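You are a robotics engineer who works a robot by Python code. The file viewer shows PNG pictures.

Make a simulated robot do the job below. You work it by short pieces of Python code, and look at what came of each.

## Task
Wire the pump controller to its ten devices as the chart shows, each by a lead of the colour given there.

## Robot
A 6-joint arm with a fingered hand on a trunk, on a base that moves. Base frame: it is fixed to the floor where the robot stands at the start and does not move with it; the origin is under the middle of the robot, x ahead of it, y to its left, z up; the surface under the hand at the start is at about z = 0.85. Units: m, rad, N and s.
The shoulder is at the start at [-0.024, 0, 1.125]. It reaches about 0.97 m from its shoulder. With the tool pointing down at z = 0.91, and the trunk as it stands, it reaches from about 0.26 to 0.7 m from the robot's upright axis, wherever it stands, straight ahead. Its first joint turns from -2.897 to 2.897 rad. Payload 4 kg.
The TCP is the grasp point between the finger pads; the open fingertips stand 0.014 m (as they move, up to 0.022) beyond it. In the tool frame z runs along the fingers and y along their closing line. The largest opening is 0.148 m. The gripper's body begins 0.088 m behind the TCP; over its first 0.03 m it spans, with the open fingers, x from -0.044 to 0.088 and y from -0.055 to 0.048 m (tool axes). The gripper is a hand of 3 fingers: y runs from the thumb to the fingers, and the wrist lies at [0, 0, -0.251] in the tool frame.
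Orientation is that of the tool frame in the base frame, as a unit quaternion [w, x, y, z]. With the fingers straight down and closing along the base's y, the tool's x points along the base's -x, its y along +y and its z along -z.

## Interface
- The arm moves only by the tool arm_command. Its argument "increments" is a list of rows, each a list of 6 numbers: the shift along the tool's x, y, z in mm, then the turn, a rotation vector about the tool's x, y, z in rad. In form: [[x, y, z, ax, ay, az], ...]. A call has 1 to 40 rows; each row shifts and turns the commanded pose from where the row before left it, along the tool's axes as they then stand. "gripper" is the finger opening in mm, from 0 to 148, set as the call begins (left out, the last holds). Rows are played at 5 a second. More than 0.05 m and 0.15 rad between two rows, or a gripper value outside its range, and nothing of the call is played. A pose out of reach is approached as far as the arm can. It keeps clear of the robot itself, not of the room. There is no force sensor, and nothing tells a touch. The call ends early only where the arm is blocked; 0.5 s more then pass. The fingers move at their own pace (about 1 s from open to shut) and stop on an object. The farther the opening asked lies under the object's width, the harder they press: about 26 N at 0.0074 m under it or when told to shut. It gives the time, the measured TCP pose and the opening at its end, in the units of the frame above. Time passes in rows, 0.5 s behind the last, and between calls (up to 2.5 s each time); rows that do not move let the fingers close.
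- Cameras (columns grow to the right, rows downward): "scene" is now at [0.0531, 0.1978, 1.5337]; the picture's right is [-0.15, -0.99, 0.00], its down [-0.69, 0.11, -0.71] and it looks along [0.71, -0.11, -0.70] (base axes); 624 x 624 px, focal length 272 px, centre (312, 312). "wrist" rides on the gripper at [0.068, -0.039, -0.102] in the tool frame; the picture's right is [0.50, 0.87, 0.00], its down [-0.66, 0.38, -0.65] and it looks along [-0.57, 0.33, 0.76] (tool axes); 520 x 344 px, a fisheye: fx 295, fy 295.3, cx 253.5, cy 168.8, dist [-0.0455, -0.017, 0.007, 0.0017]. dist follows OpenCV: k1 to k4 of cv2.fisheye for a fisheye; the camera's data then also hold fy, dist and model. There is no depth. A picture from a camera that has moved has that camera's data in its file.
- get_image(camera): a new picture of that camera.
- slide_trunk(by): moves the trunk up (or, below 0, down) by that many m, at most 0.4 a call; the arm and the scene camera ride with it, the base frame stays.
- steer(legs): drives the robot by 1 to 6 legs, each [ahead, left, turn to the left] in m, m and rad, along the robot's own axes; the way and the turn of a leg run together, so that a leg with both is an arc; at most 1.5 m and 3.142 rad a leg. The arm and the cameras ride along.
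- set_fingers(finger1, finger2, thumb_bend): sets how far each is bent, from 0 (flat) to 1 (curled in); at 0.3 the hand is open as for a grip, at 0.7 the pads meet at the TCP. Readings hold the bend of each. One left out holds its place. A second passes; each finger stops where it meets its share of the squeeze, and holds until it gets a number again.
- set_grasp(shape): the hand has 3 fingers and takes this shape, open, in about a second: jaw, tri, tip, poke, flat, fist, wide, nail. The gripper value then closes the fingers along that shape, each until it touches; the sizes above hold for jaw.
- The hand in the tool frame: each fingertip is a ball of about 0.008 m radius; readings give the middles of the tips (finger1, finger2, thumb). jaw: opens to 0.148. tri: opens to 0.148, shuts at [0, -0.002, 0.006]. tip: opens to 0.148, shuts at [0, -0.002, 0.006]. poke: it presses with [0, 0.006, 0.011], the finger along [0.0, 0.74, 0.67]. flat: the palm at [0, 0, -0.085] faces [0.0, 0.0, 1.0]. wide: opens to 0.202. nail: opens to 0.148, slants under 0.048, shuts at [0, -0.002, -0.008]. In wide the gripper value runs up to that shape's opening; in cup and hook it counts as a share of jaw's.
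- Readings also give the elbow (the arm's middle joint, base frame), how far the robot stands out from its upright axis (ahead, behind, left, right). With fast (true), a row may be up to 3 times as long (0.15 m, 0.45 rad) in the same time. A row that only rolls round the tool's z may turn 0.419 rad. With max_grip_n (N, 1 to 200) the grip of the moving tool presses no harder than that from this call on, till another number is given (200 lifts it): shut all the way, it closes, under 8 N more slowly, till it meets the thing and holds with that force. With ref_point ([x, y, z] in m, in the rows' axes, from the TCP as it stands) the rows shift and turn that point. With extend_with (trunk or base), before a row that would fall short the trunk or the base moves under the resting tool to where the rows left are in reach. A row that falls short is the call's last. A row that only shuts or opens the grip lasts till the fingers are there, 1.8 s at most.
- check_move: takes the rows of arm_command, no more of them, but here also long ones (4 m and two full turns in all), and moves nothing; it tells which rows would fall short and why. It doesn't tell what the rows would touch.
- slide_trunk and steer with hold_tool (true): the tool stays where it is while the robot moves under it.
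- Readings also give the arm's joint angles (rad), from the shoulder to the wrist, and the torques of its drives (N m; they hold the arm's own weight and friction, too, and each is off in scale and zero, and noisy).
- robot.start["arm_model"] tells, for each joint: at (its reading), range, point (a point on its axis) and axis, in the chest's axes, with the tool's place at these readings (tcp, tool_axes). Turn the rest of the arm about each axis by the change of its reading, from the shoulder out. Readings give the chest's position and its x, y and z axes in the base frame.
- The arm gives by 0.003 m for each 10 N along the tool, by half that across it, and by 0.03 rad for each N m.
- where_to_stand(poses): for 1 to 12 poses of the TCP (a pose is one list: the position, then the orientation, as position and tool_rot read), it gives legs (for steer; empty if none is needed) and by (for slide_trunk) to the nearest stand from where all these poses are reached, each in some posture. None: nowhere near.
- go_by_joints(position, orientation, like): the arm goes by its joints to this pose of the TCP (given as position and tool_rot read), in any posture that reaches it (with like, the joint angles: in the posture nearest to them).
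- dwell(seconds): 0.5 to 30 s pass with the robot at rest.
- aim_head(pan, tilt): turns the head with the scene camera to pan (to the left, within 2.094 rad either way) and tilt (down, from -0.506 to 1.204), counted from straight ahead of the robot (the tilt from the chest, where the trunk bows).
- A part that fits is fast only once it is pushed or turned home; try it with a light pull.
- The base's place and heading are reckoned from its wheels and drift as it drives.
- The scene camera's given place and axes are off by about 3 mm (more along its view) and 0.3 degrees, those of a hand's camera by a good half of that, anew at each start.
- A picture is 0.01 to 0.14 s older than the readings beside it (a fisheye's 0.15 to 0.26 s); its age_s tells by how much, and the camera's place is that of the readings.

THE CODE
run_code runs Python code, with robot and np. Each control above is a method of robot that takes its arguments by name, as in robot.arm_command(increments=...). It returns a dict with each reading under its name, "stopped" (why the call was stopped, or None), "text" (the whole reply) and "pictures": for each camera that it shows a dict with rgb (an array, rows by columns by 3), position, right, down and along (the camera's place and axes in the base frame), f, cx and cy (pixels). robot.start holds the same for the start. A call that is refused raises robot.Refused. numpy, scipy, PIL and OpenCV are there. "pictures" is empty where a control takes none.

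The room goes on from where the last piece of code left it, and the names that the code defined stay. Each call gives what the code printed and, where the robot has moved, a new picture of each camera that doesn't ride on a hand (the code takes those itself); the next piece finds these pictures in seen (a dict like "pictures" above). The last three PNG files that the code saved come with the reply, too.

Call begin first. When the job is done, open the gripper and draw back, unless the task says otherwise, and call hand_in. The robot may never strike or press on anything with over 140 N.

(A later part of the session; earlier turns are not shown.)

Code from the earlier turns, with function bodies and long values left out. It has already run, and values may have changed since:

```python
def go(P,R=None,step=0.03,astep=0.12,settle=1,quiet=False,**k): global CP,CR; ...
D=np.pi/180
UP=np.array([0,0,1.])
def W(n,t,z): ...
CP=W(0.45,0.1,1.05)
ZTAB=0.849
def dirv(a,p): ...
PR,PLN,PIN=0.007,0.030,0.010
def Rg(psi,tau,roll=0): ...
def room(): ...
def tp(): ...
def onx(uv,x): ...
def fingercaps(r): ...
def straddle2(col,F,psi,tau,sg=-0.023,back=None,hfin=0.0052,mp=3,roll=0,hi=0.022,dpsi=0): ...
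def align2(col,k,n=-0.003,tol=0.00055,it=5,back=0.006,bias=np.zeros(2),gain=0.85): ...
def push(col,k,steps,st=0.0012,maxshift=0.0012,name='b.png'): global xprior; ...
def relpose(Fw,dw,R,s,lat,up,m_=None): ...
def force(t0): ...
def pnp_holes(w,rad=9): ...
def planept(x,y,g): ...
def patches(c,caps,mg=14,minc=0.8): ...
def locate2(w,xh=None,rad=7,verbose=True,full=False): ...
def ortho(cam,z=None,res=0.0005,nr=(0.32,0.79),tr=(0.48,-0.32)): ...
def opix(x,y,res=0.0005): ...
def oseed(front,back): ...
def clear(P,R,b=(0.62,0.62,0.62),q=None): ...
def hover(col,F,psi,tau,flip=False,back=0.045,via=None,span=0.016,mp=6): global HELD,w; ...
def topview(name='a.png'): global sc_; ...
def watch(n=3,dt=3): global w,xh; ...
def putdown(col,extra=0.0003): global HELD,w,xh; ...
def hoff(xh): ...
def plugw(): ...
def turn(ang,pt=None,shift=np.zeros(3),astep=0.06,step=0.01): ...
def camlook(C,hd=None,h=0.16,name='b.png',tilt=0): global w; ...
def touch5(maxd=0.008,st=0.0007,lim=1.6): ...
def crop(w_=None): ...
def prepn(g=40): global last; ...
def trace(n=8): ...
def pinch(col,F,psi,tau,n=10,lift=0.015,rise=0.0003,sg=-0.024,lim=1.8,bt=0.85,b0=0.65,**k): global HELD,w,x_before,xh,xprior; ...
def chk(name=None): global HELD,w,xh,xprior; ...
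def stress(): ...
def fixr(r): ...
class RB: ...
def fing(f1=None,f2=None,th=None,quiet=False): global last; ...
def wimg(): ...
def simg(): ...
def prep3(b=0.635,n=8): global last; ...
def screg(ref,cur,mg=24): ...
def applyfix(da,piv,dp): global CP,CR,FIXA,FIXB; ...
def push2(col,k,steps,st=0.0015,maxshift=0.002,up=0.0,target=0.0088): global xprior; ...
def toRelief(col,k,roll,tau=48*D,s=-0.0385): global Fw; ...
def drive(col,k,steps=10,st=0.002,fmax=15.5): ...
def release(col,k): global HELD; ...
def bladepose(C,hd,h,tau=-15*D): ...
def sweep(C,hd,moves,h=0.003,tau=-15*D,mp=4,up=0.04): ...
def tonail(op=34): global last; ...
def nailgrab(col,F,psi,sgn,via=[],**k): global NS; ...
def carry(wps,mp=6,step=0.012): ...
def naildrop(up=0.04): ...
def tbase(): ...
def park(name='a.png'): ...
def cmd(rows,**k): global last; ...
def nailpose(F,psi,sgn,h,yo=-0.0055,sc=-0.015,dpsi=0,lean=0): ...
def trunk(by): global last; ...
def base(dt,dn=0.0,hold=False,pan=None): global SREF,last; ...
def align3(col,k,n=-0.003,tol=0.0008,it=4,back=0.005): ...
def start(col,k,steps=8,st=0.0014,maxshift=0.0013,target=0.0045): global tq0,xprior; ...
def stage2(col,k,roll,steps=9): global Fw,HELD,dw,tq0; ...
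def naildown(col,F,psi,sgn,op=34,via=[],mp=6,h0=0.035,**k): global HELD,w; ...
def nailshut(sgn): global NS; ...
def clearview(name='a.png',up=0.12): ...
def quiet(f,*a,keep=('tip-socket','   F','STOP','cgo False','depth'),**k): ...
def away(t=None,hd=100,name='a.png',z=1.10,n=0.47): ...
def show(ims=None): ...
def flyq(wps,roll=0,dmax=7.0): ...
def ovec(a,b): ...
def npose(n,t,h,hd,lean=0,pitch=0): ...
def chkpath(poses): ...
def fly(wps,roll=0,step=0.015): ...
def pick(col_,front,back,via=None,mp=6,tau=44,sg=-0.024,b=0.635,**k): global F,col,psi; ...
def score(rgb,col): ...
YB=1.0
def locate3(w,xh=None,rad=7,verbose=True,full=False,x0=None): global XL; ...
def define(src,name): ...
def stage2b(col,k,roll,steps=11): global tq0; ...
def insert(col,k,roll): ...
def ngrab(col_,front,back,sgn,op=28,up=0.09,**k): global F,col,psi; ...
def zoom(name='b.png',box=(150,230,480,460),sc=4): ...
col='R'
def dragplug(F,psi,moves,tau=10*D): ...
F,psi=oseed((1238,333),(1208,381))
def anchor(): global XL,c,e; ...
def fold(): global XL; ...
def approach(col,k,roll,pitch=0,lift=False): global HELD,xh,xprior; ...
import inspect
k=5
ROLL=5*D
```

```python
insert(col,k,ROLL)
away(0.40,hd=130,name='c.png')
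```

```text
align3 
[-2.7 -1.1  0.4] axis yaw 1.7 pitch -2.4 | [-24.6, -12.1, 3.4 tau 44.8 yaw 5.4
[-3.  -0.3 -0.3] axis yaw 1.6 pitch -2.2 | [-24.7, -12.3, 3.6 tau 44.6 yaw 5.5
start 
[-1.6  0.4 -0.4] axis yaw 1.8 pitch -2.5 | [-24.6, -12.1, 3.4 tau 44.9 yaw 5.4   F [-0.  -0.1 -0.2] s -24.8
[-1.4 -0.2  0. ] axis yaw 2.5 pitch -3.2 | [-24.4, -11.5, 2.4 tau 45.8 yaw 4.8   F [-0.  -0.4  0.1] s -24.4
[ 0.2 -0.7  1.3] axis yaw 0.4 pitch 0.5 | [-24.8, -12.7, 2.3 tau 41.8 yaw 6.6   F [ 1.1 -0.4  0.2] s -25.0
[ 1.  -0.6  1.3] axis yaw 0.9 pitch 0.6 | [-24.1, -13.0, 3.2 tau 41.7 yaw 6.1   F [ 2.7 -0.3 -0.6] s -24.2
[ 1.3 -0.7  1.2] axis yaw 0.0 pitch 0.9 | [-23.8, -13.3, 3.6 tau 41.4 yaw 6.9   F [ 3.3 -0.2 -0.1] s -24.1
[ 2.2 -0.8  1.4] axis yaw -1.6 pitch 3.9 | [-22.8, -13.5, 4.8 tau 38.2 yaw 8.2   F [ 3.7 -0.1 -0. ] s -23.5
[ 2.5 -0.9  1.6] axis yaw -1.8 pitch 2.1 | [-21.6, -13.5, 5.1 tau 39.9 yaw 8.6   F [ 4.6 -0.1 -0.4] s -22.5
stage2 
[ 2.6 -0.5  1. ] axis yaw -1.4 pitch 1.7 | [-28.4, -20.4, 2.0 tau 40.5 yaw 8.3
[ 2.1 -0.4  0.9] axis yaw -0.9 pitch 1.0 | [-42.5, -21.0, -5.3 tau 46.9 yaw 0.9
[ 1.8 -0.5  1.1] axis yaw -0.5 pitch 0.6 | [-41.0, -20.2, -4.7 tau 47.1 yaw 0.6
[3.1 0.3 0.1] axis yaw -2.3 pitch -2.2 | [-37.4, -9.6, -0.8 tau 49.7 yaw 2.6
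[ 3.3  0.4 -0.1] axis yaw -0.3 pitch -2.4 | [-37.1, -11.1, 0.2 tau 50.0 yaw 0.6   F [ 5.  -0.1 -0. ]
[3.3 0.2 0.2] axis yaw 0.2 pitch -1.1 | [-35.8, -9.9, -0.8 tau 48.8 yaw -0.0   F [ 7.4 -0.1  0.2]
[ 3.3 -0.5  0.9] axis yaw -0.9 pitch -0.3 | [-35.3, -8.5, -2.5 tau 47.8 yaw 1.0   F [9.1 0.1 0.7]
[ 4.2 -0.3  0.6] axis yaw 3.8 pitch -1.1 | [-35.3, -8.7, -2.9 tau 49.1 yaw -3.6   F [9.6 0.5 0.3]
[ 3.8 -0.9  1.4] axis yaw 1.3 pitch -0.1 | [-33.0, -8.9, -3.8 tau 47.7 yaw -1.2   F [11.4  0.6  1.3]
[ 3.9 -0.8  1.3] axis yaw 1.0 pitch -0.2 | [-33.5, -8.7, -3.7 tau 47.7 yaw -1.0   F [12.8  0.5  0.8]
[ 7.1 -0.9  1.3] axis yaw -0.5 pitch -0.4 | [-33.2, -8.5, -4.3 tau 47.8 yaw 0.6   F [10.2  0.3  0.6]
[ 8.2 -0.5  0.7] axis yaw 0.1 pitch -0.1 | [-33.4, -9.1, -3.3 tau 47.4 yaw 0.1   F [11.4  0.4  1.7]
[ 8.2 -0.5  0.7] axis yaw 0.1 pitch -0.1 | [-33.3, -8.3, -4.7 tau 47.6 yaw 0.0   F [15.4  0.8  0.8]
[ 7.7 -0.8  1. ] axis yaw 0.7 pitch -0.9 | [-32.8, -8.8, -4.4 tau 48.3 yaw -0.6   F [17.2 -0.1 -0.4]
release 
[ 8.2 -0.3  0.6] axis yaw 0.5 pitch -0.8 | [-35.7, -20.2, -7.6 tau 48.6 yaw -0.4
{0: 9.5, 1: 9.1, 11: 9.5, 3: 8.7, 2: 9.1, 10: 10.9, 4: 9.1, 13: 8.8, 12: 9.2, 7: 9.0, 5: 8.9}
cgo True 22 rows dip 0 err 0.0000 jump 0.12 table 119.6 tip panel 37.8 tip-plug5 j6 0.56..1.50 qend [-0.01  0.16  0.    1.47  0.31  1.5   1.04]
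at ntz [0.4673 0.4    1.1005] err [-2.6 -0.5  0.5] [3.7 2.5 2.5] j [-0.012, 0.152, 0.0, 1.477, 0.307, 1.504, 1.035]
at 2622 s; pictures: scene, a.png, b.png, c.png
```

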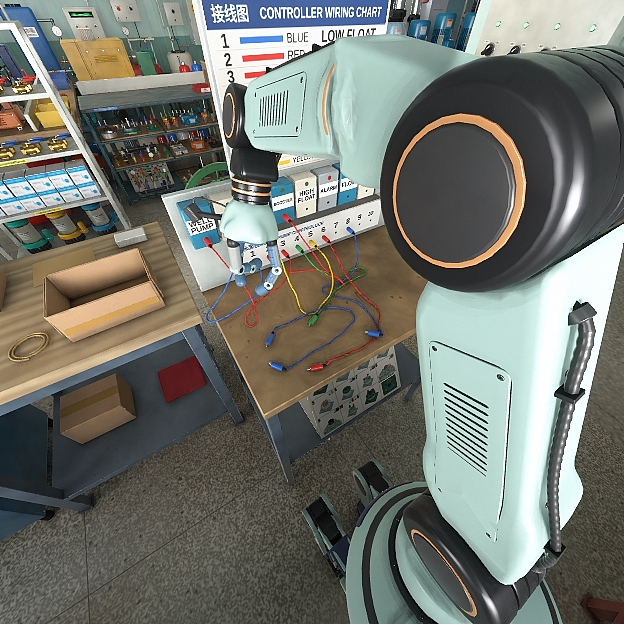

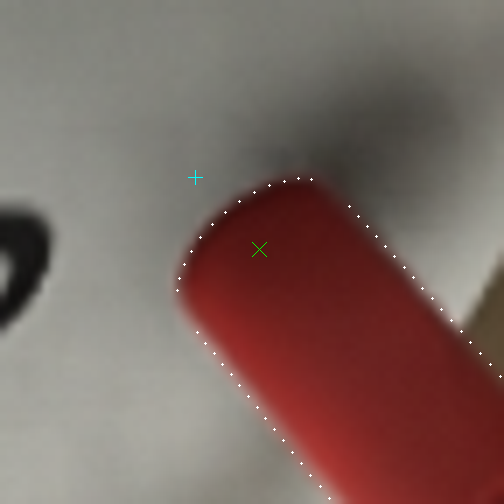

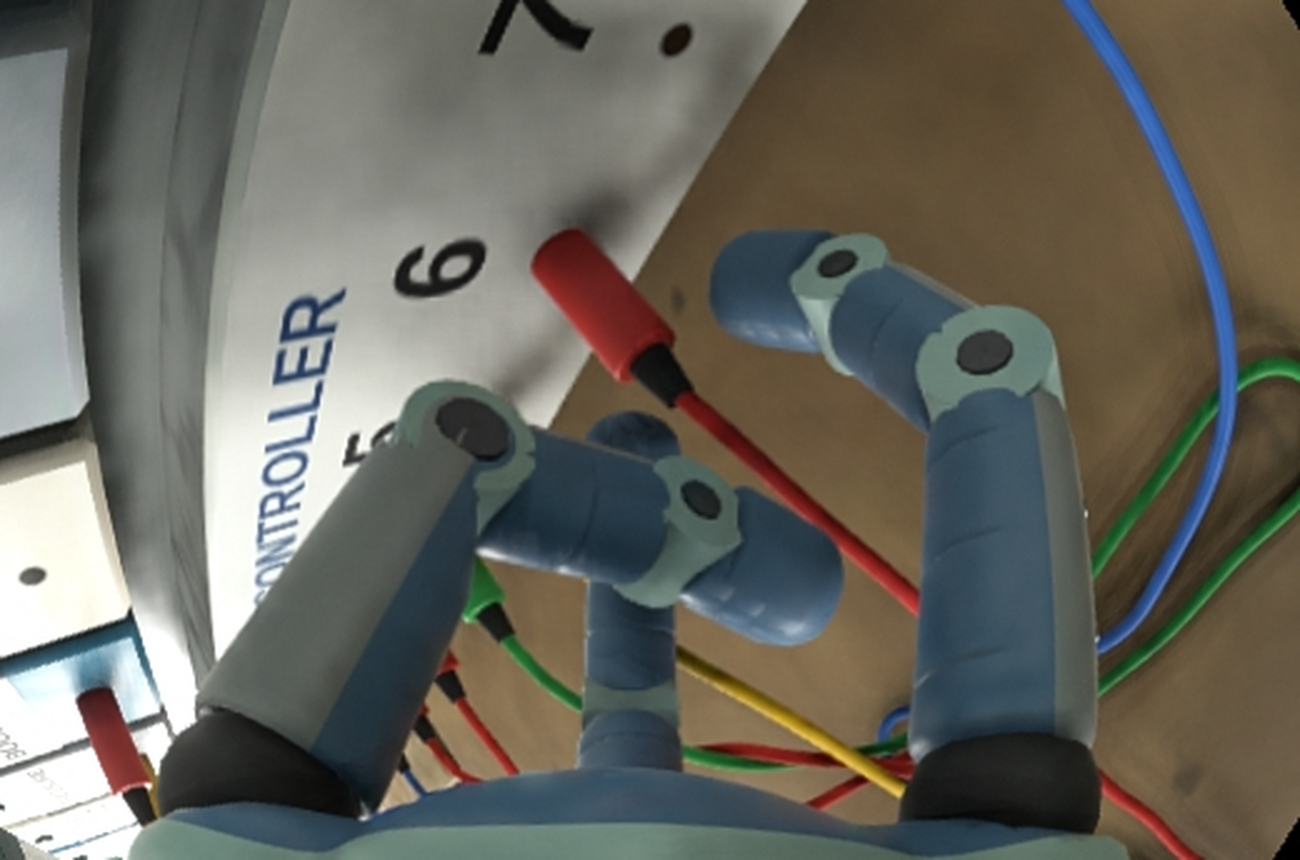

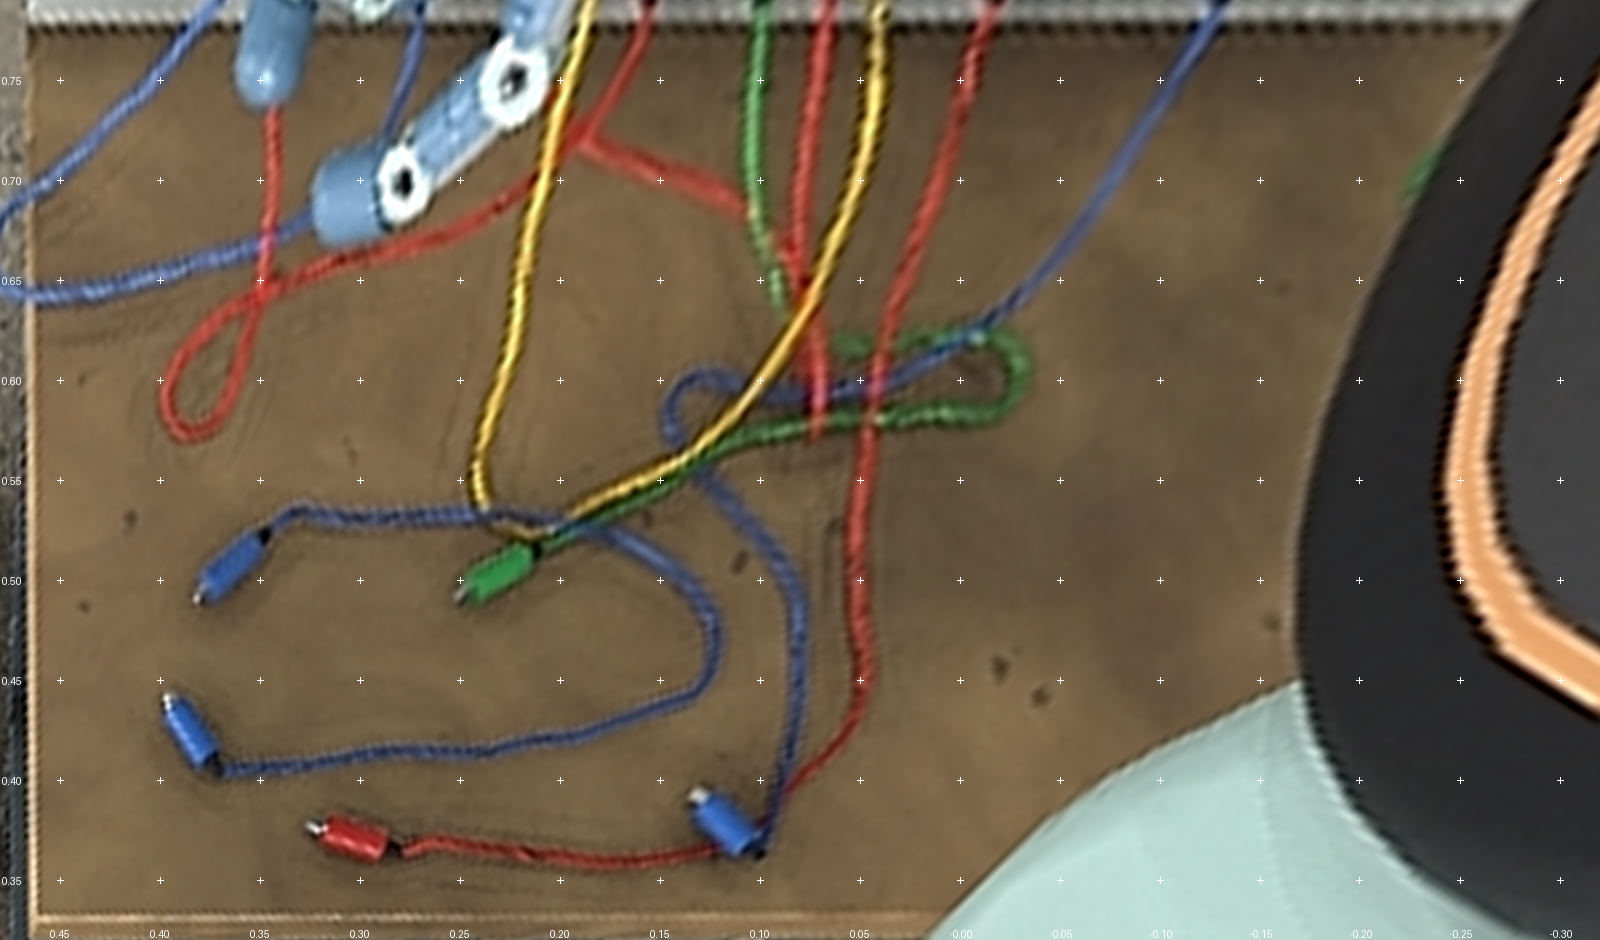

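```python
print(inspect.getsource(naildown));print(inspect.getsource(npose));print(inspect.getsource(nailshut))
tonail(28)
ngrab('B',(205,590),(258,542),+1)
```

```text
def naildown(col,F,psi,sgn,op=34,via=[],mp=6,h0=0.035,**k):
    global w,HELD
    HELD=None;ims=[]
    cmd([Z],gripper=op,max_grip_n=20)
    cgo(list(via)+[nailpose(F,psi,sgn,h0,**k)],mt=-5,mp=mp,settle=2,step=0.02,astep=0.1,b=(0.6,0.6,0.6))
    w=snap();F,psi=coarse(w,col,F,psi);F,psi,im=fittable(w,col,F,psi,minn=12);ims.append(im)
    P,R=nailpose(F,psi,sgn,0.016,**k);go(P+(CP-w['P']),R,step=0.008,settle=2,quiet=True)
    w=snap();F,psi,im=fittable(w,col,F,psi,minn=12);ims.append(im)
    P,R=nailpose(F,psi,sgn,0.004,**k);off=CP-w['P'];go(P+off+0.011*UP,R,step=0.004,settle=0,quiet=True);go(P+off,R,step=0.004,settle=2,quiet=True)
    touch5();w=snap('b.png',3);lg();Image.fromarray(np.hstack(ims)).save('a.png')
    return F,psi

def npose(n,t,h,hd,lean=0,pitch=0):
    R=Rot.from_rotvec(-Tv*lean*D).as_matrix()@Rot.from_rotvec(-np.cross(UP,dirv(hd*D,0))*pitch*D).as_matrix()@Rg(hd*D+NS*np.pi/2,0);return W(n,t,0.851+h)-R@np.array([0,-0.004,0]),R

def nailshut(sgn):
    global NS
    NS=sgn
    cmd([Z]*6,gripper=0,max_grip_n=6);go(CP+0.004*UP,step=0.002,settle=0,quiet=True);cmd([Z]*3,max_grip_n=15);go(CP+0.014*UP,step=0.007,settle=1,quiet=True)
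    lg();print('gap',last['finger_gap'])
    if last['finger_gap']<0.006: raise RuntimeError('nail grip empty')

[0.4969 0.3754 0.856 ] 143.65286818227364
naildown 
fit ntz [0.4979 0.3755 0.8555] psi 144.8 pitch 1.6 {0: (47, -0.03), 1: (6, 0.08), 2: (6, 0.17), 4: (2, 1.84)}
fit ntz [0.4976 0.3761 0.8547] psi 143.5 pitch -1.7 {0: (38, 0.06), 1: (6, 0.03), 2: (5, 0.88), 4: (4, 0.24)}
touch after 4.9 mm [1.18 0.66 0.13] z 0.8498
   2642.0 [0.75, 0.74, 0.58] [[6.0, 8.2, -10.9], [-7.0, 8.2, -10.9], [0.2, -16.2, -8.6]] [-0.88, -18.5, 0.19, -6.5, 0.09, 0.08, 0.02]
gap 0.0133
at 2642 s; pictures: scene, b.png, a.png
```

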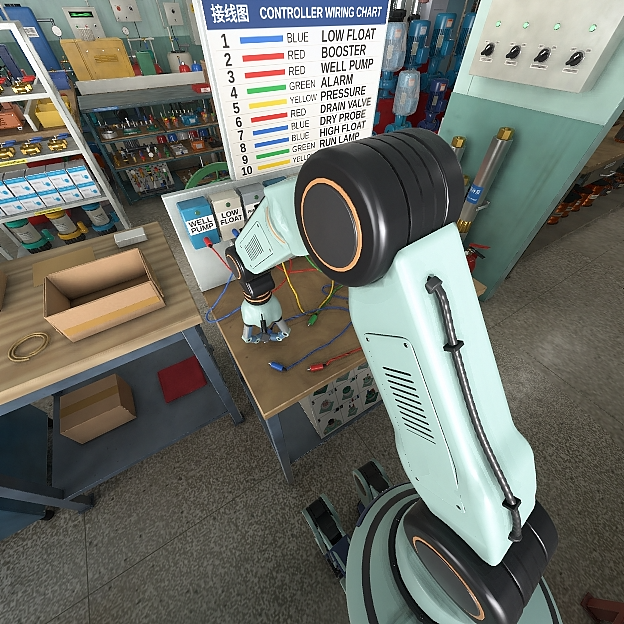

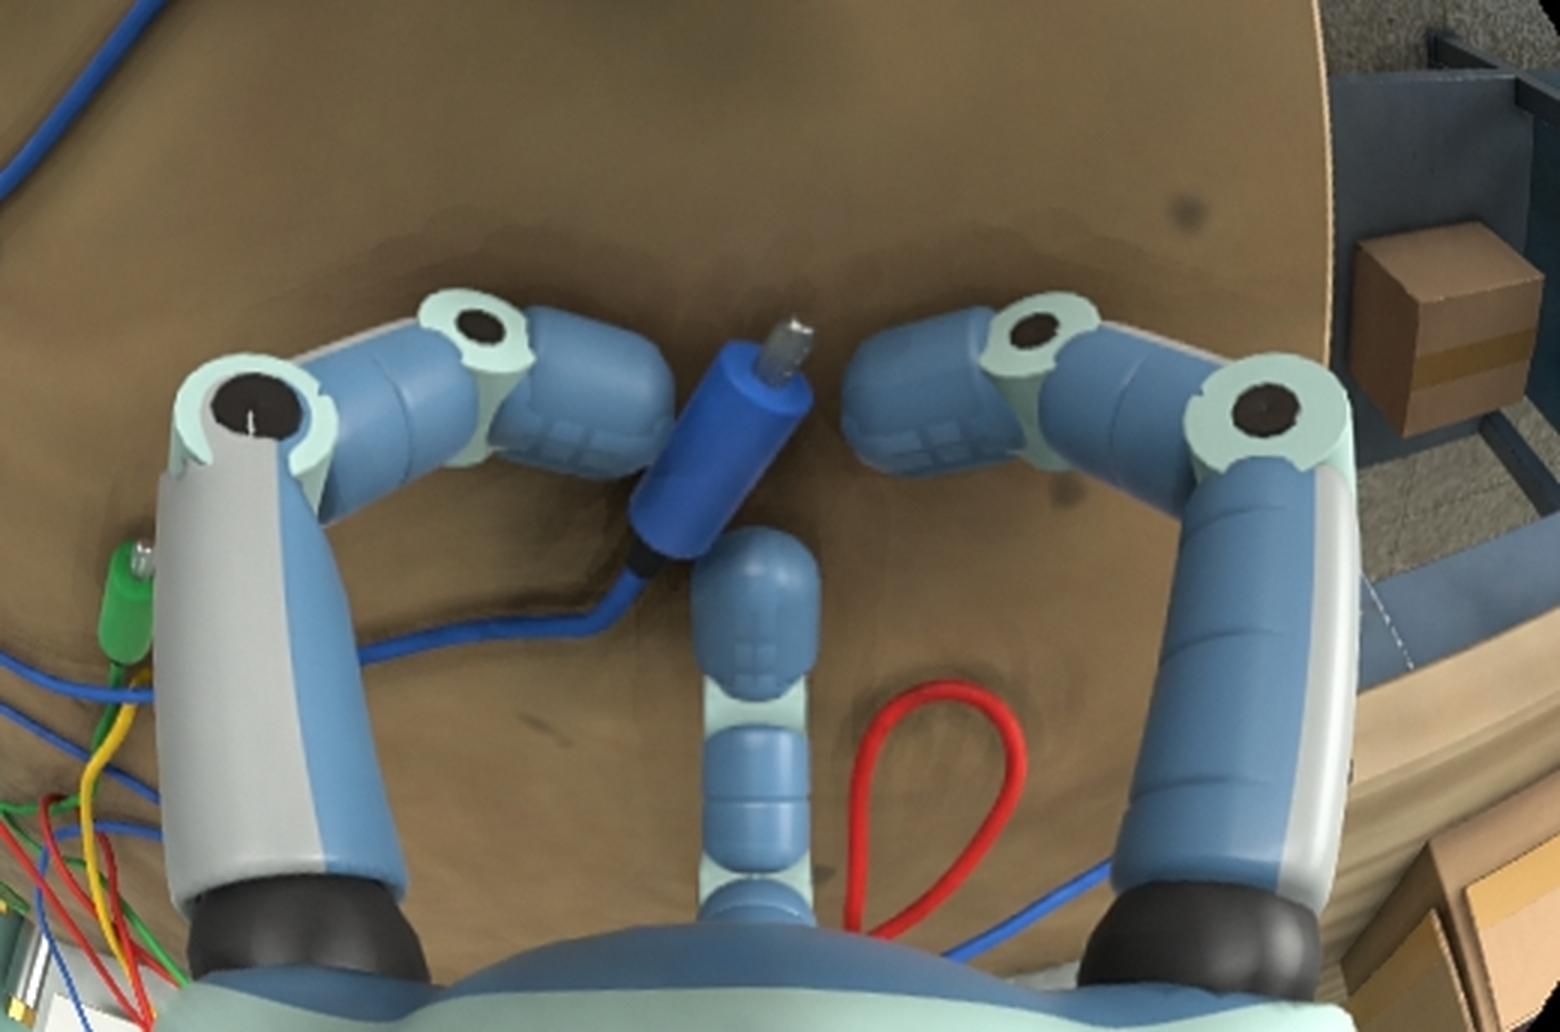

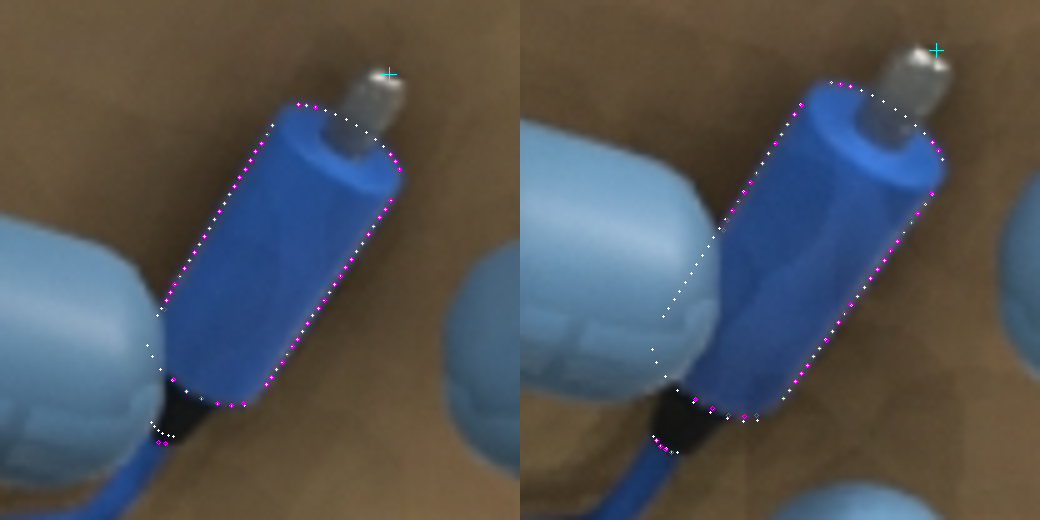

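```python
carry([(.49,.36,0.07,143),(.47,.27,0.17,130),(.46,.14,0.22,100),(.48,0.02,0.16,70),(.51,-0.04,0.09,50)])
topview('a.png')
```

```text
cgo True 50 rows dip 0 err 0.0000 jump 0.03 table 25.9 dip panel 124.6 pip-plug7 j6 0.81..1.28 qend [0.66 0.62 0.   1.17 0.12 1.2  0.21]
at ntz [ 0.5119 -0.0429  0.9398] err [-0.6  0.1 -1.2] [6.3 0.8 4.4] j [0.658, 0.623, 0.0, 1.175, 0.124, 1.203, 0.201]
at 2653 s; pictures: scene, a.png
```

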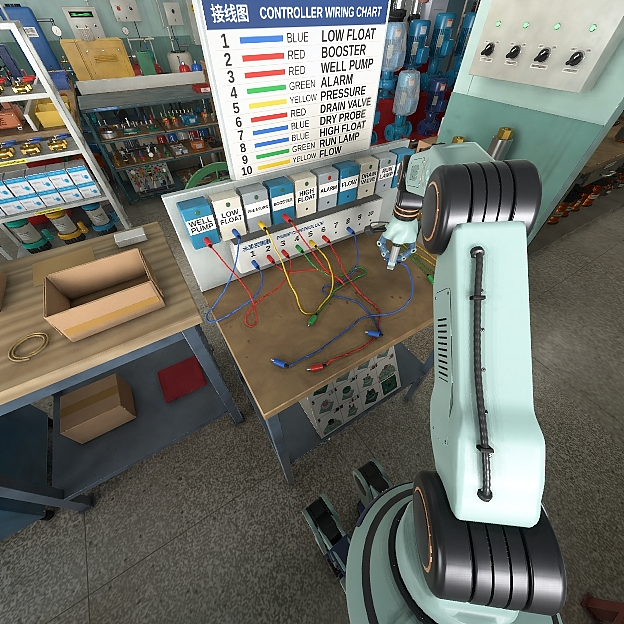

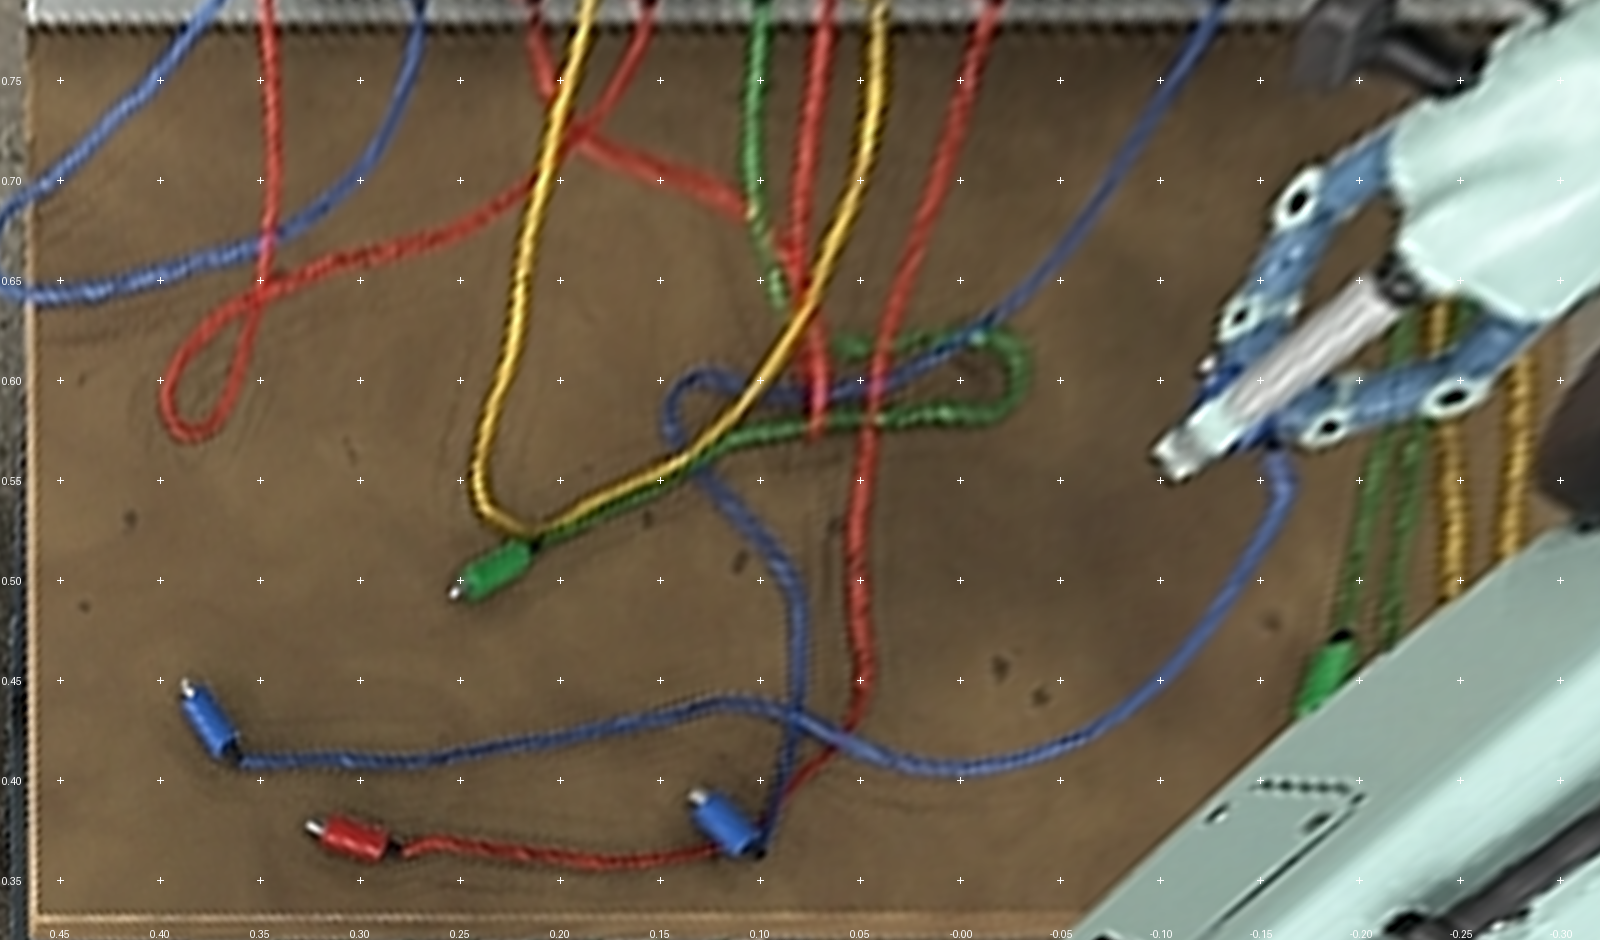

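```python
carry([(.53,-0.045,0.04,48),(.535,-0.045,0.012,48)])
naildrop(0.05)
F0=(W(.535,-0.045,ZTAB+PR)+0.015*dirv(48*D,0),48*D)
go(CP+0.05*UP,step=0.02,settle=0,quiet=True)
prep3()
pick('B',F0,None,tau=45,sg=-0.025)
```

```text
cgo True 8 rows dip 0 err 0.0000 jump 0.02 table 10.5 dip panel 96.0 pip-plug7 j6 1.10..1.19 qend [0.62 0.77 0.   1.12 0.12 1.1  0.26]
at ntz [ 0.5378 -0.0485  0.8608] err [ 0.5 -0.2 -2.2] [ 1.7 -3.6  4.4] j [0.625, 0.773, 0.0, 1.119, 0.124, 1.101, 0.255]
   2668.5 [0.63, 0.63, 1.0] [[17.4, 9.6, 5.5], [-17.8, 10.3, 5.8], [0.2, 27.7, -38.0]] [1.5, -23.22, 0.33, -7.22, 0.1, -0.04, 0.04]
[ 0.5471 -0.0361  0.856 ] 48.0
hover 
cgo True 18 rows dip 0 err 0.0000 jump 0.06 table 32.1 tip panel 108.7 pip-plug7 j6 1.15..1.27 qend [0.94 0.81 0.   1.23 1.02 1.24 1.09]
coarse 0.68 moved 10.6 mm
fit ntz [ 0.5521 -0.0445  0.8565] psi 34.2 pitch 2.9 {0: (37, 0.09), 1: (13, -0.15), 3: (9, -0.22), 4: (5, -0.05)}
pinch 
tips rel plug (along,left,up) f1,f2,th [[-25.8, -17.0, 15.2], [-25.6, 18.2, 14.5], [-70.6, 1.0, 32.5]]
tips rel plug (along,left,up) f1,f2,th [[-25.0, -17.9, 9.4], [-25.0, 17.3, 8.7], [-69.6, 0.3, 27.4]]
tips rel plug (along,left,up) f1,f2,th [[-24.9, -17.6, 5.3], [-24.8, 17.6, 4.5], [-69.4, 0.9, 23.2]]
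touch after 3.0 mm [ 1.26  0.78 -0.18] z 0.8687
tips rel plug (along,left,up) f1,f2,th [[-23.8, -15.8, 2.8], [-24.0, 14.2, 2.6], [-67.3, 1.2, 19.5]]
depth 5.6 h0 2.7
[[11.9, 5.3, 3.6], [-13.4, 5.8, 3.5], [0.5, 29.7, -40.6]] [[-23.5, -13.2, 5.8], [-23.6, 12.1, 5.5], [-70.1, -1.0, 24.7]] tau 39.1 yaw -0.9
at 2690 s; pictures: scene, b.png, a.png
```

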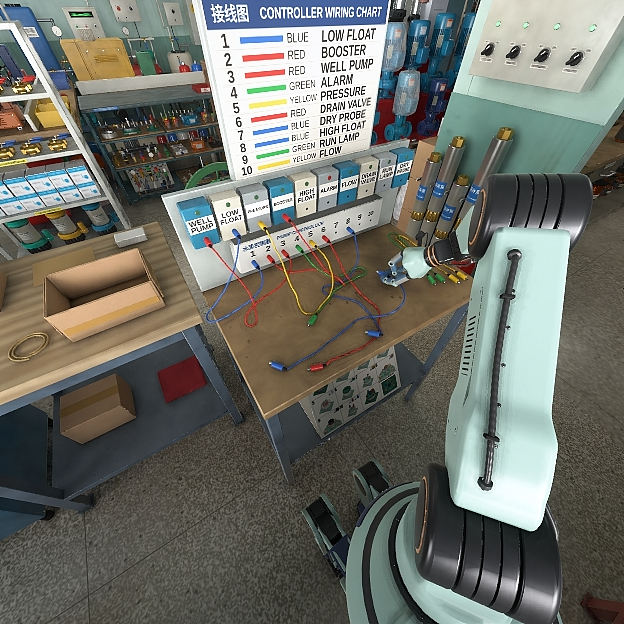

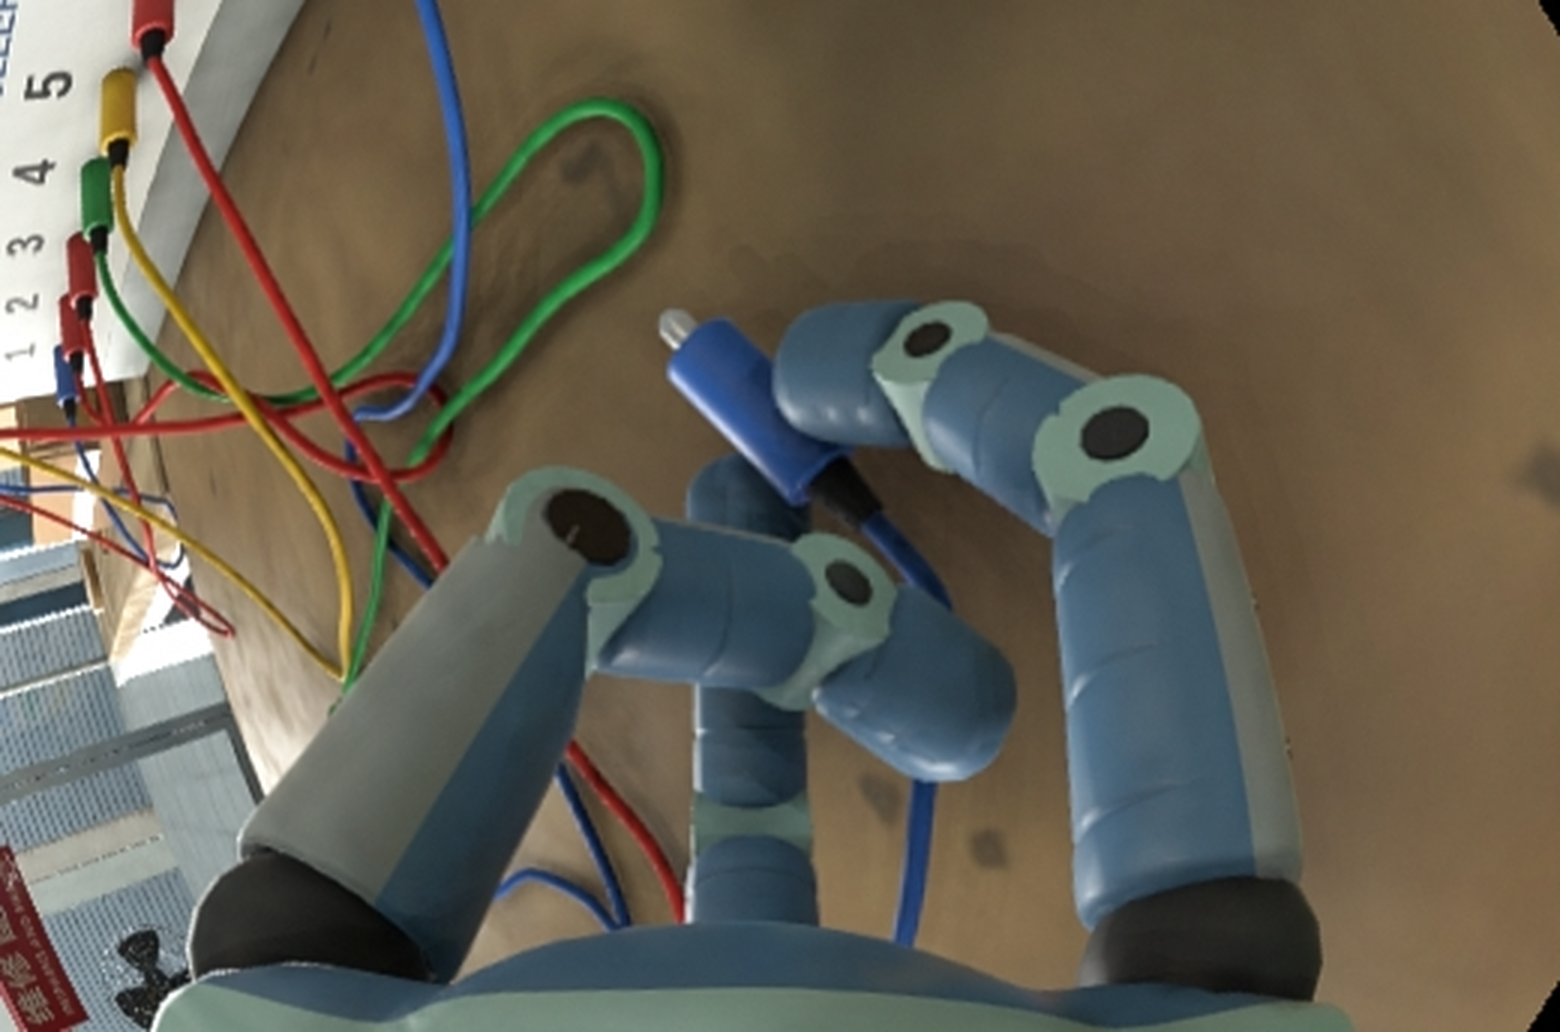

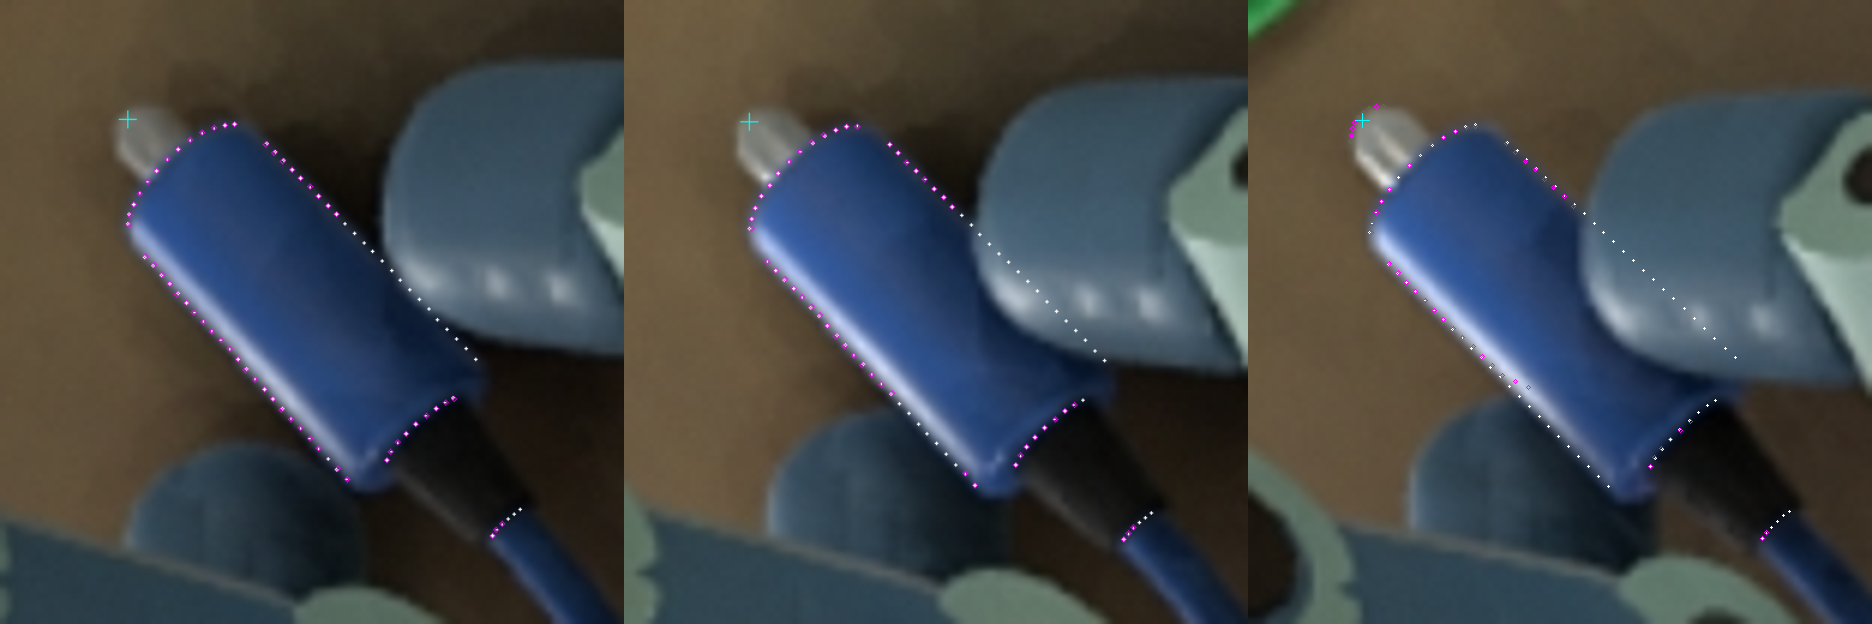

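```python
k=6;ROLL=5*D
flyq([(0.565,-0.04,0.91,30),(0.62,-0.01,0.94,16),(0.68,0.0016,0.936,11.5)],roll=ROLL)
show(quiet(approach,col,k,ROLL))
```

```text
fly 
   px [[233.0, 116.3], [266.8, 149.3]] tau 39.5 yaw -1.1 s -23.3 depth 5.3 corr 5.0 [[11.9, 5.3, 3.6], [-13.4, 5.8, 3.5]]
approach 
[-26.7  -0.2  -1.2] axis yaw 0.0 pitch 1.4 | [-23.3, -13.0, 5.8 tau 38.2 yaw -1.0
[-13.7   0.4  -0.5] axis yaw 1.4 pitch -1.6 | [-23.2, -12.2, 4.6 tau 39.8 yaw -2.2
at 2695 s; pictures: scene, a.png, b.png
```

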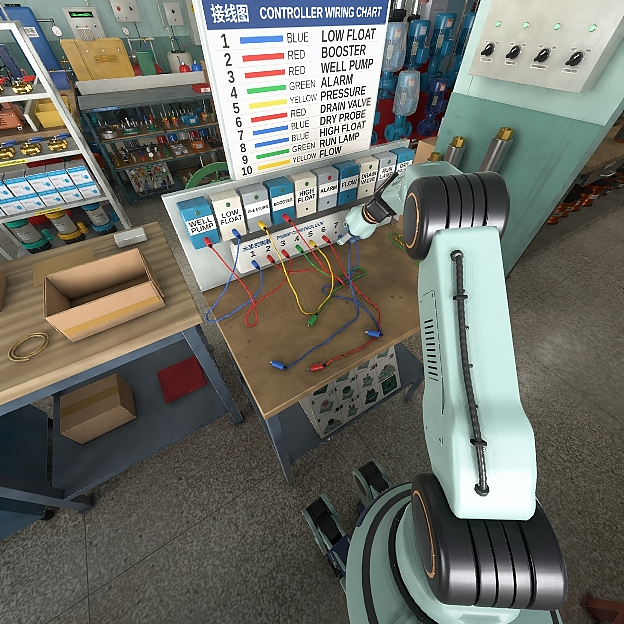

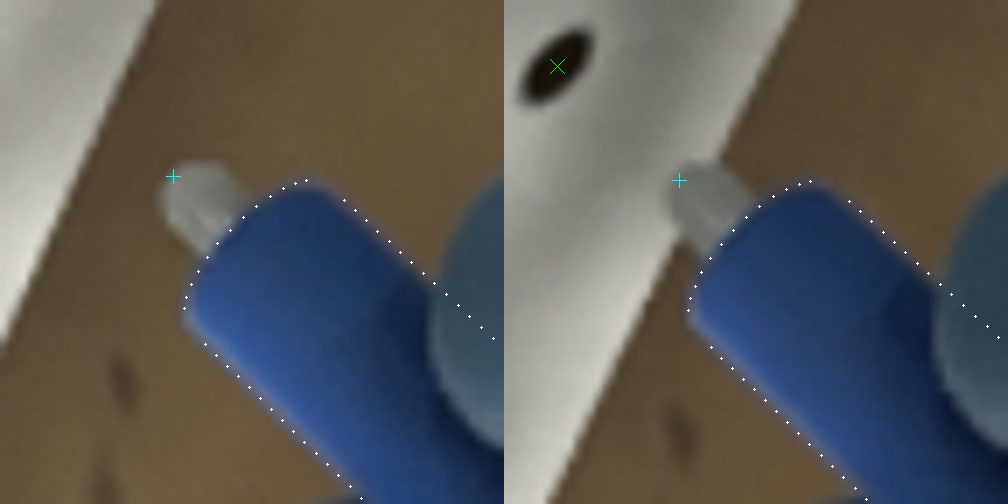

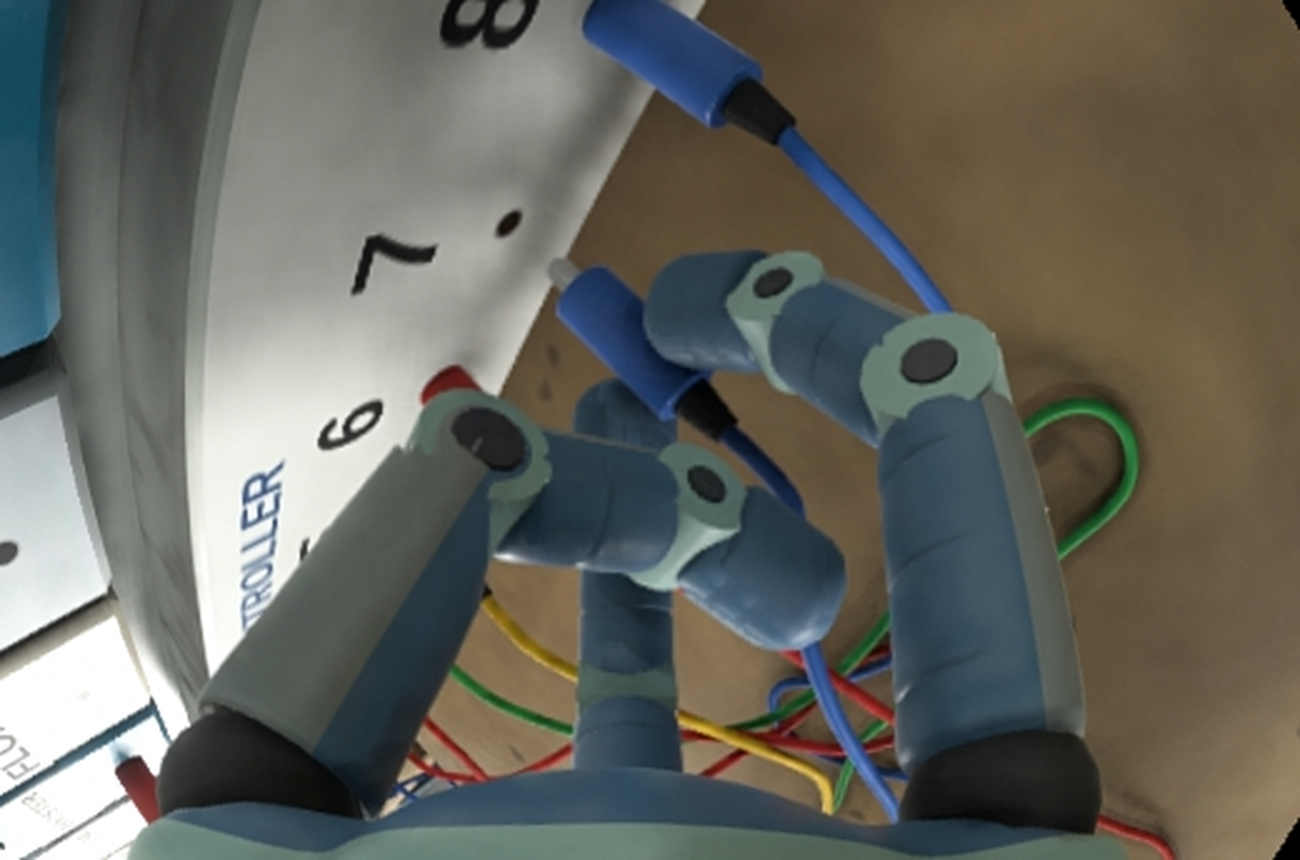

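```python
insert(col,k,ROLL)
```

```text
align3 
[-3.4  0.3 -0.5] axis yaw 2.1 pitch -2.4 | [-23.2, -12.1, 4.4 tau 40.6 yaw -2.8
start 
[-2.2 -0.7  0.5] axis yaw 1.6 pitch -2.3 | [-23.2, -12.1, 4.3 tau 40.5 yaw -2.6   F [-0.2  0.2  0.2] s -22.8
[-1.3 -0.7  0.9] axis yaw 1.7 pitch -2.2 | [-23.0, -11.9, 4.0 tau 40.5 yaw -2.8   F [ 0.2 -0.   0. ] s -22.6
[-0.  -0.7  1.1] axis yaw 1.2 pitch 1.3 | [-22.8, -12.2, 3.7 tau 36.8 yaw -2.5   F [1.3 0.1 0. ] s -22.7
[ 0.5 -0.2  0.8] axis yaw 2.2 pitch -0.9 | [-22.7, -12.1, 3.5 tau 39.3 yaw -3.3   F [2.3 0.2 0.1] s -22.5
[ 0.9 -0.3  1. ] axis yaw 1.4 pitch -0.9 | [-21.3, -11.8, 3.3 tau 39.1 yaw -2.4   F [3.1 0.4 0.3] s -21.8
[ 1.7 -0.3  1. ] axis yaw 1.9 pitch 0.4 | [-22.4, -12.2, 2.5 tau 37.7 yaw -3.0   F [3.9 0.3 0.4] s -21.9
[ 2.7 -0.5  0.9] axis yaw 1.0 pitch 2.0 | [-21.6, -12.9, 4.2 tau 36.1 yaw -2.2   F [ 5.5  0.4 -0. ] s -21.9
[ 3.4 -0.5  0.8] axis yaw 0.7 pitch 1.2 | [-21.3, -13.0, 4.5 tau 36.8 yaw -1.8   F [5.1 0.3 0.2] s -21.6
stage2 
[3.2 0.1 0.4] axis yaw 2.6 pitch 0.9 | [-31.0, -21.0, -0.5 tau 37.5 yaw -3.7
[3.  0.1 0.4] axis yaw 2.7 pitch 0.9 | [-43.6, -21.4, -4.0 tau 47.4 yaw -2.9
[ 3.9  0.6 -0.1] axis yaw 2.9 pitch -2.0 | [-37.9, -9.4, 0.4 tau 50.3 yaw -2.8
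[ 4.   0.7 -0.2] axis yaw 2.8 pitch -0.4 | [-36.7, -9.8, 0.2 tau 48.6 yaw -2.8   F [5.6 0.3 0.4]
[ 4.1  0.7 -0.2] axis yaw 2.1 pitch 0.2 | [-36.2, -9.8, 0.6 tau 48.1 yaw -2.3   F [6.6 0.4 0.1]
[4.3 0.6 0.1] axis yaw 2.4 pitch 0.9 | [-36.9, -9.1, -0.0 tau 47.3 yaw -2.5   F [8.2 0.3 0.8]
[4.9 0.3 0.2] axis yaw 1.2 pitch 2.5 | [-35.9, -10.5, 1.1 tau 45.5 yaw -1.5   F [11.   0.6  0.4]
[5.  0.1 0.4] axis yaw 1.1 pitch 2.1 | [-35.9, -9.5, -0.0 tau 45.8 yaw -1.5   F [12.1  0.3  0.9]
[8.6 0.4 0.1] axis yaw 0.6 pitch 2.0 | [-35.9, -9.5, -0.2 tau 45.9 yaw -1.0   F [10.7  0.4  0. ]
[ 9.6  0.8 -0.3] axis yaw 0.3 pitch 1.3 | [-36.0, -9.8, 0.3 tau 46.6 yaw -0.6   F [11.   0.1  0.5]
[ 9.9  1.  -0.6] axis yaw 0.4 pitch 1.4 | [-35.6, -9.5, 0.0 tau 46.5 yaw -0.6   F [15.1 -0.2  0.3]
[ 9.8  0.6 -0.3] axis yaw -0.1 pitch 1.9 | [-35.0, -9.8, 0.5 tau 45.9 yaw -0.2   F [17.2  0.5 -1.5]
release 
[8.7 0.1 0.3] axis yaw 0.9 pitch -0.0 | [-37.4, -19.4, -3.8 tau 48.2 yaw -0.9
{0: 9.5, 1: 9.1, 11: 9.5, 3: 8.7, 2: 9.1, 10: 10.9, 4: 9.1, 13: 8.8, 12: 9.2, 7: 9.0, 5: 8.9, 6: 9.1}
at 2723 s; pictures: scene, a.png, b.png
```

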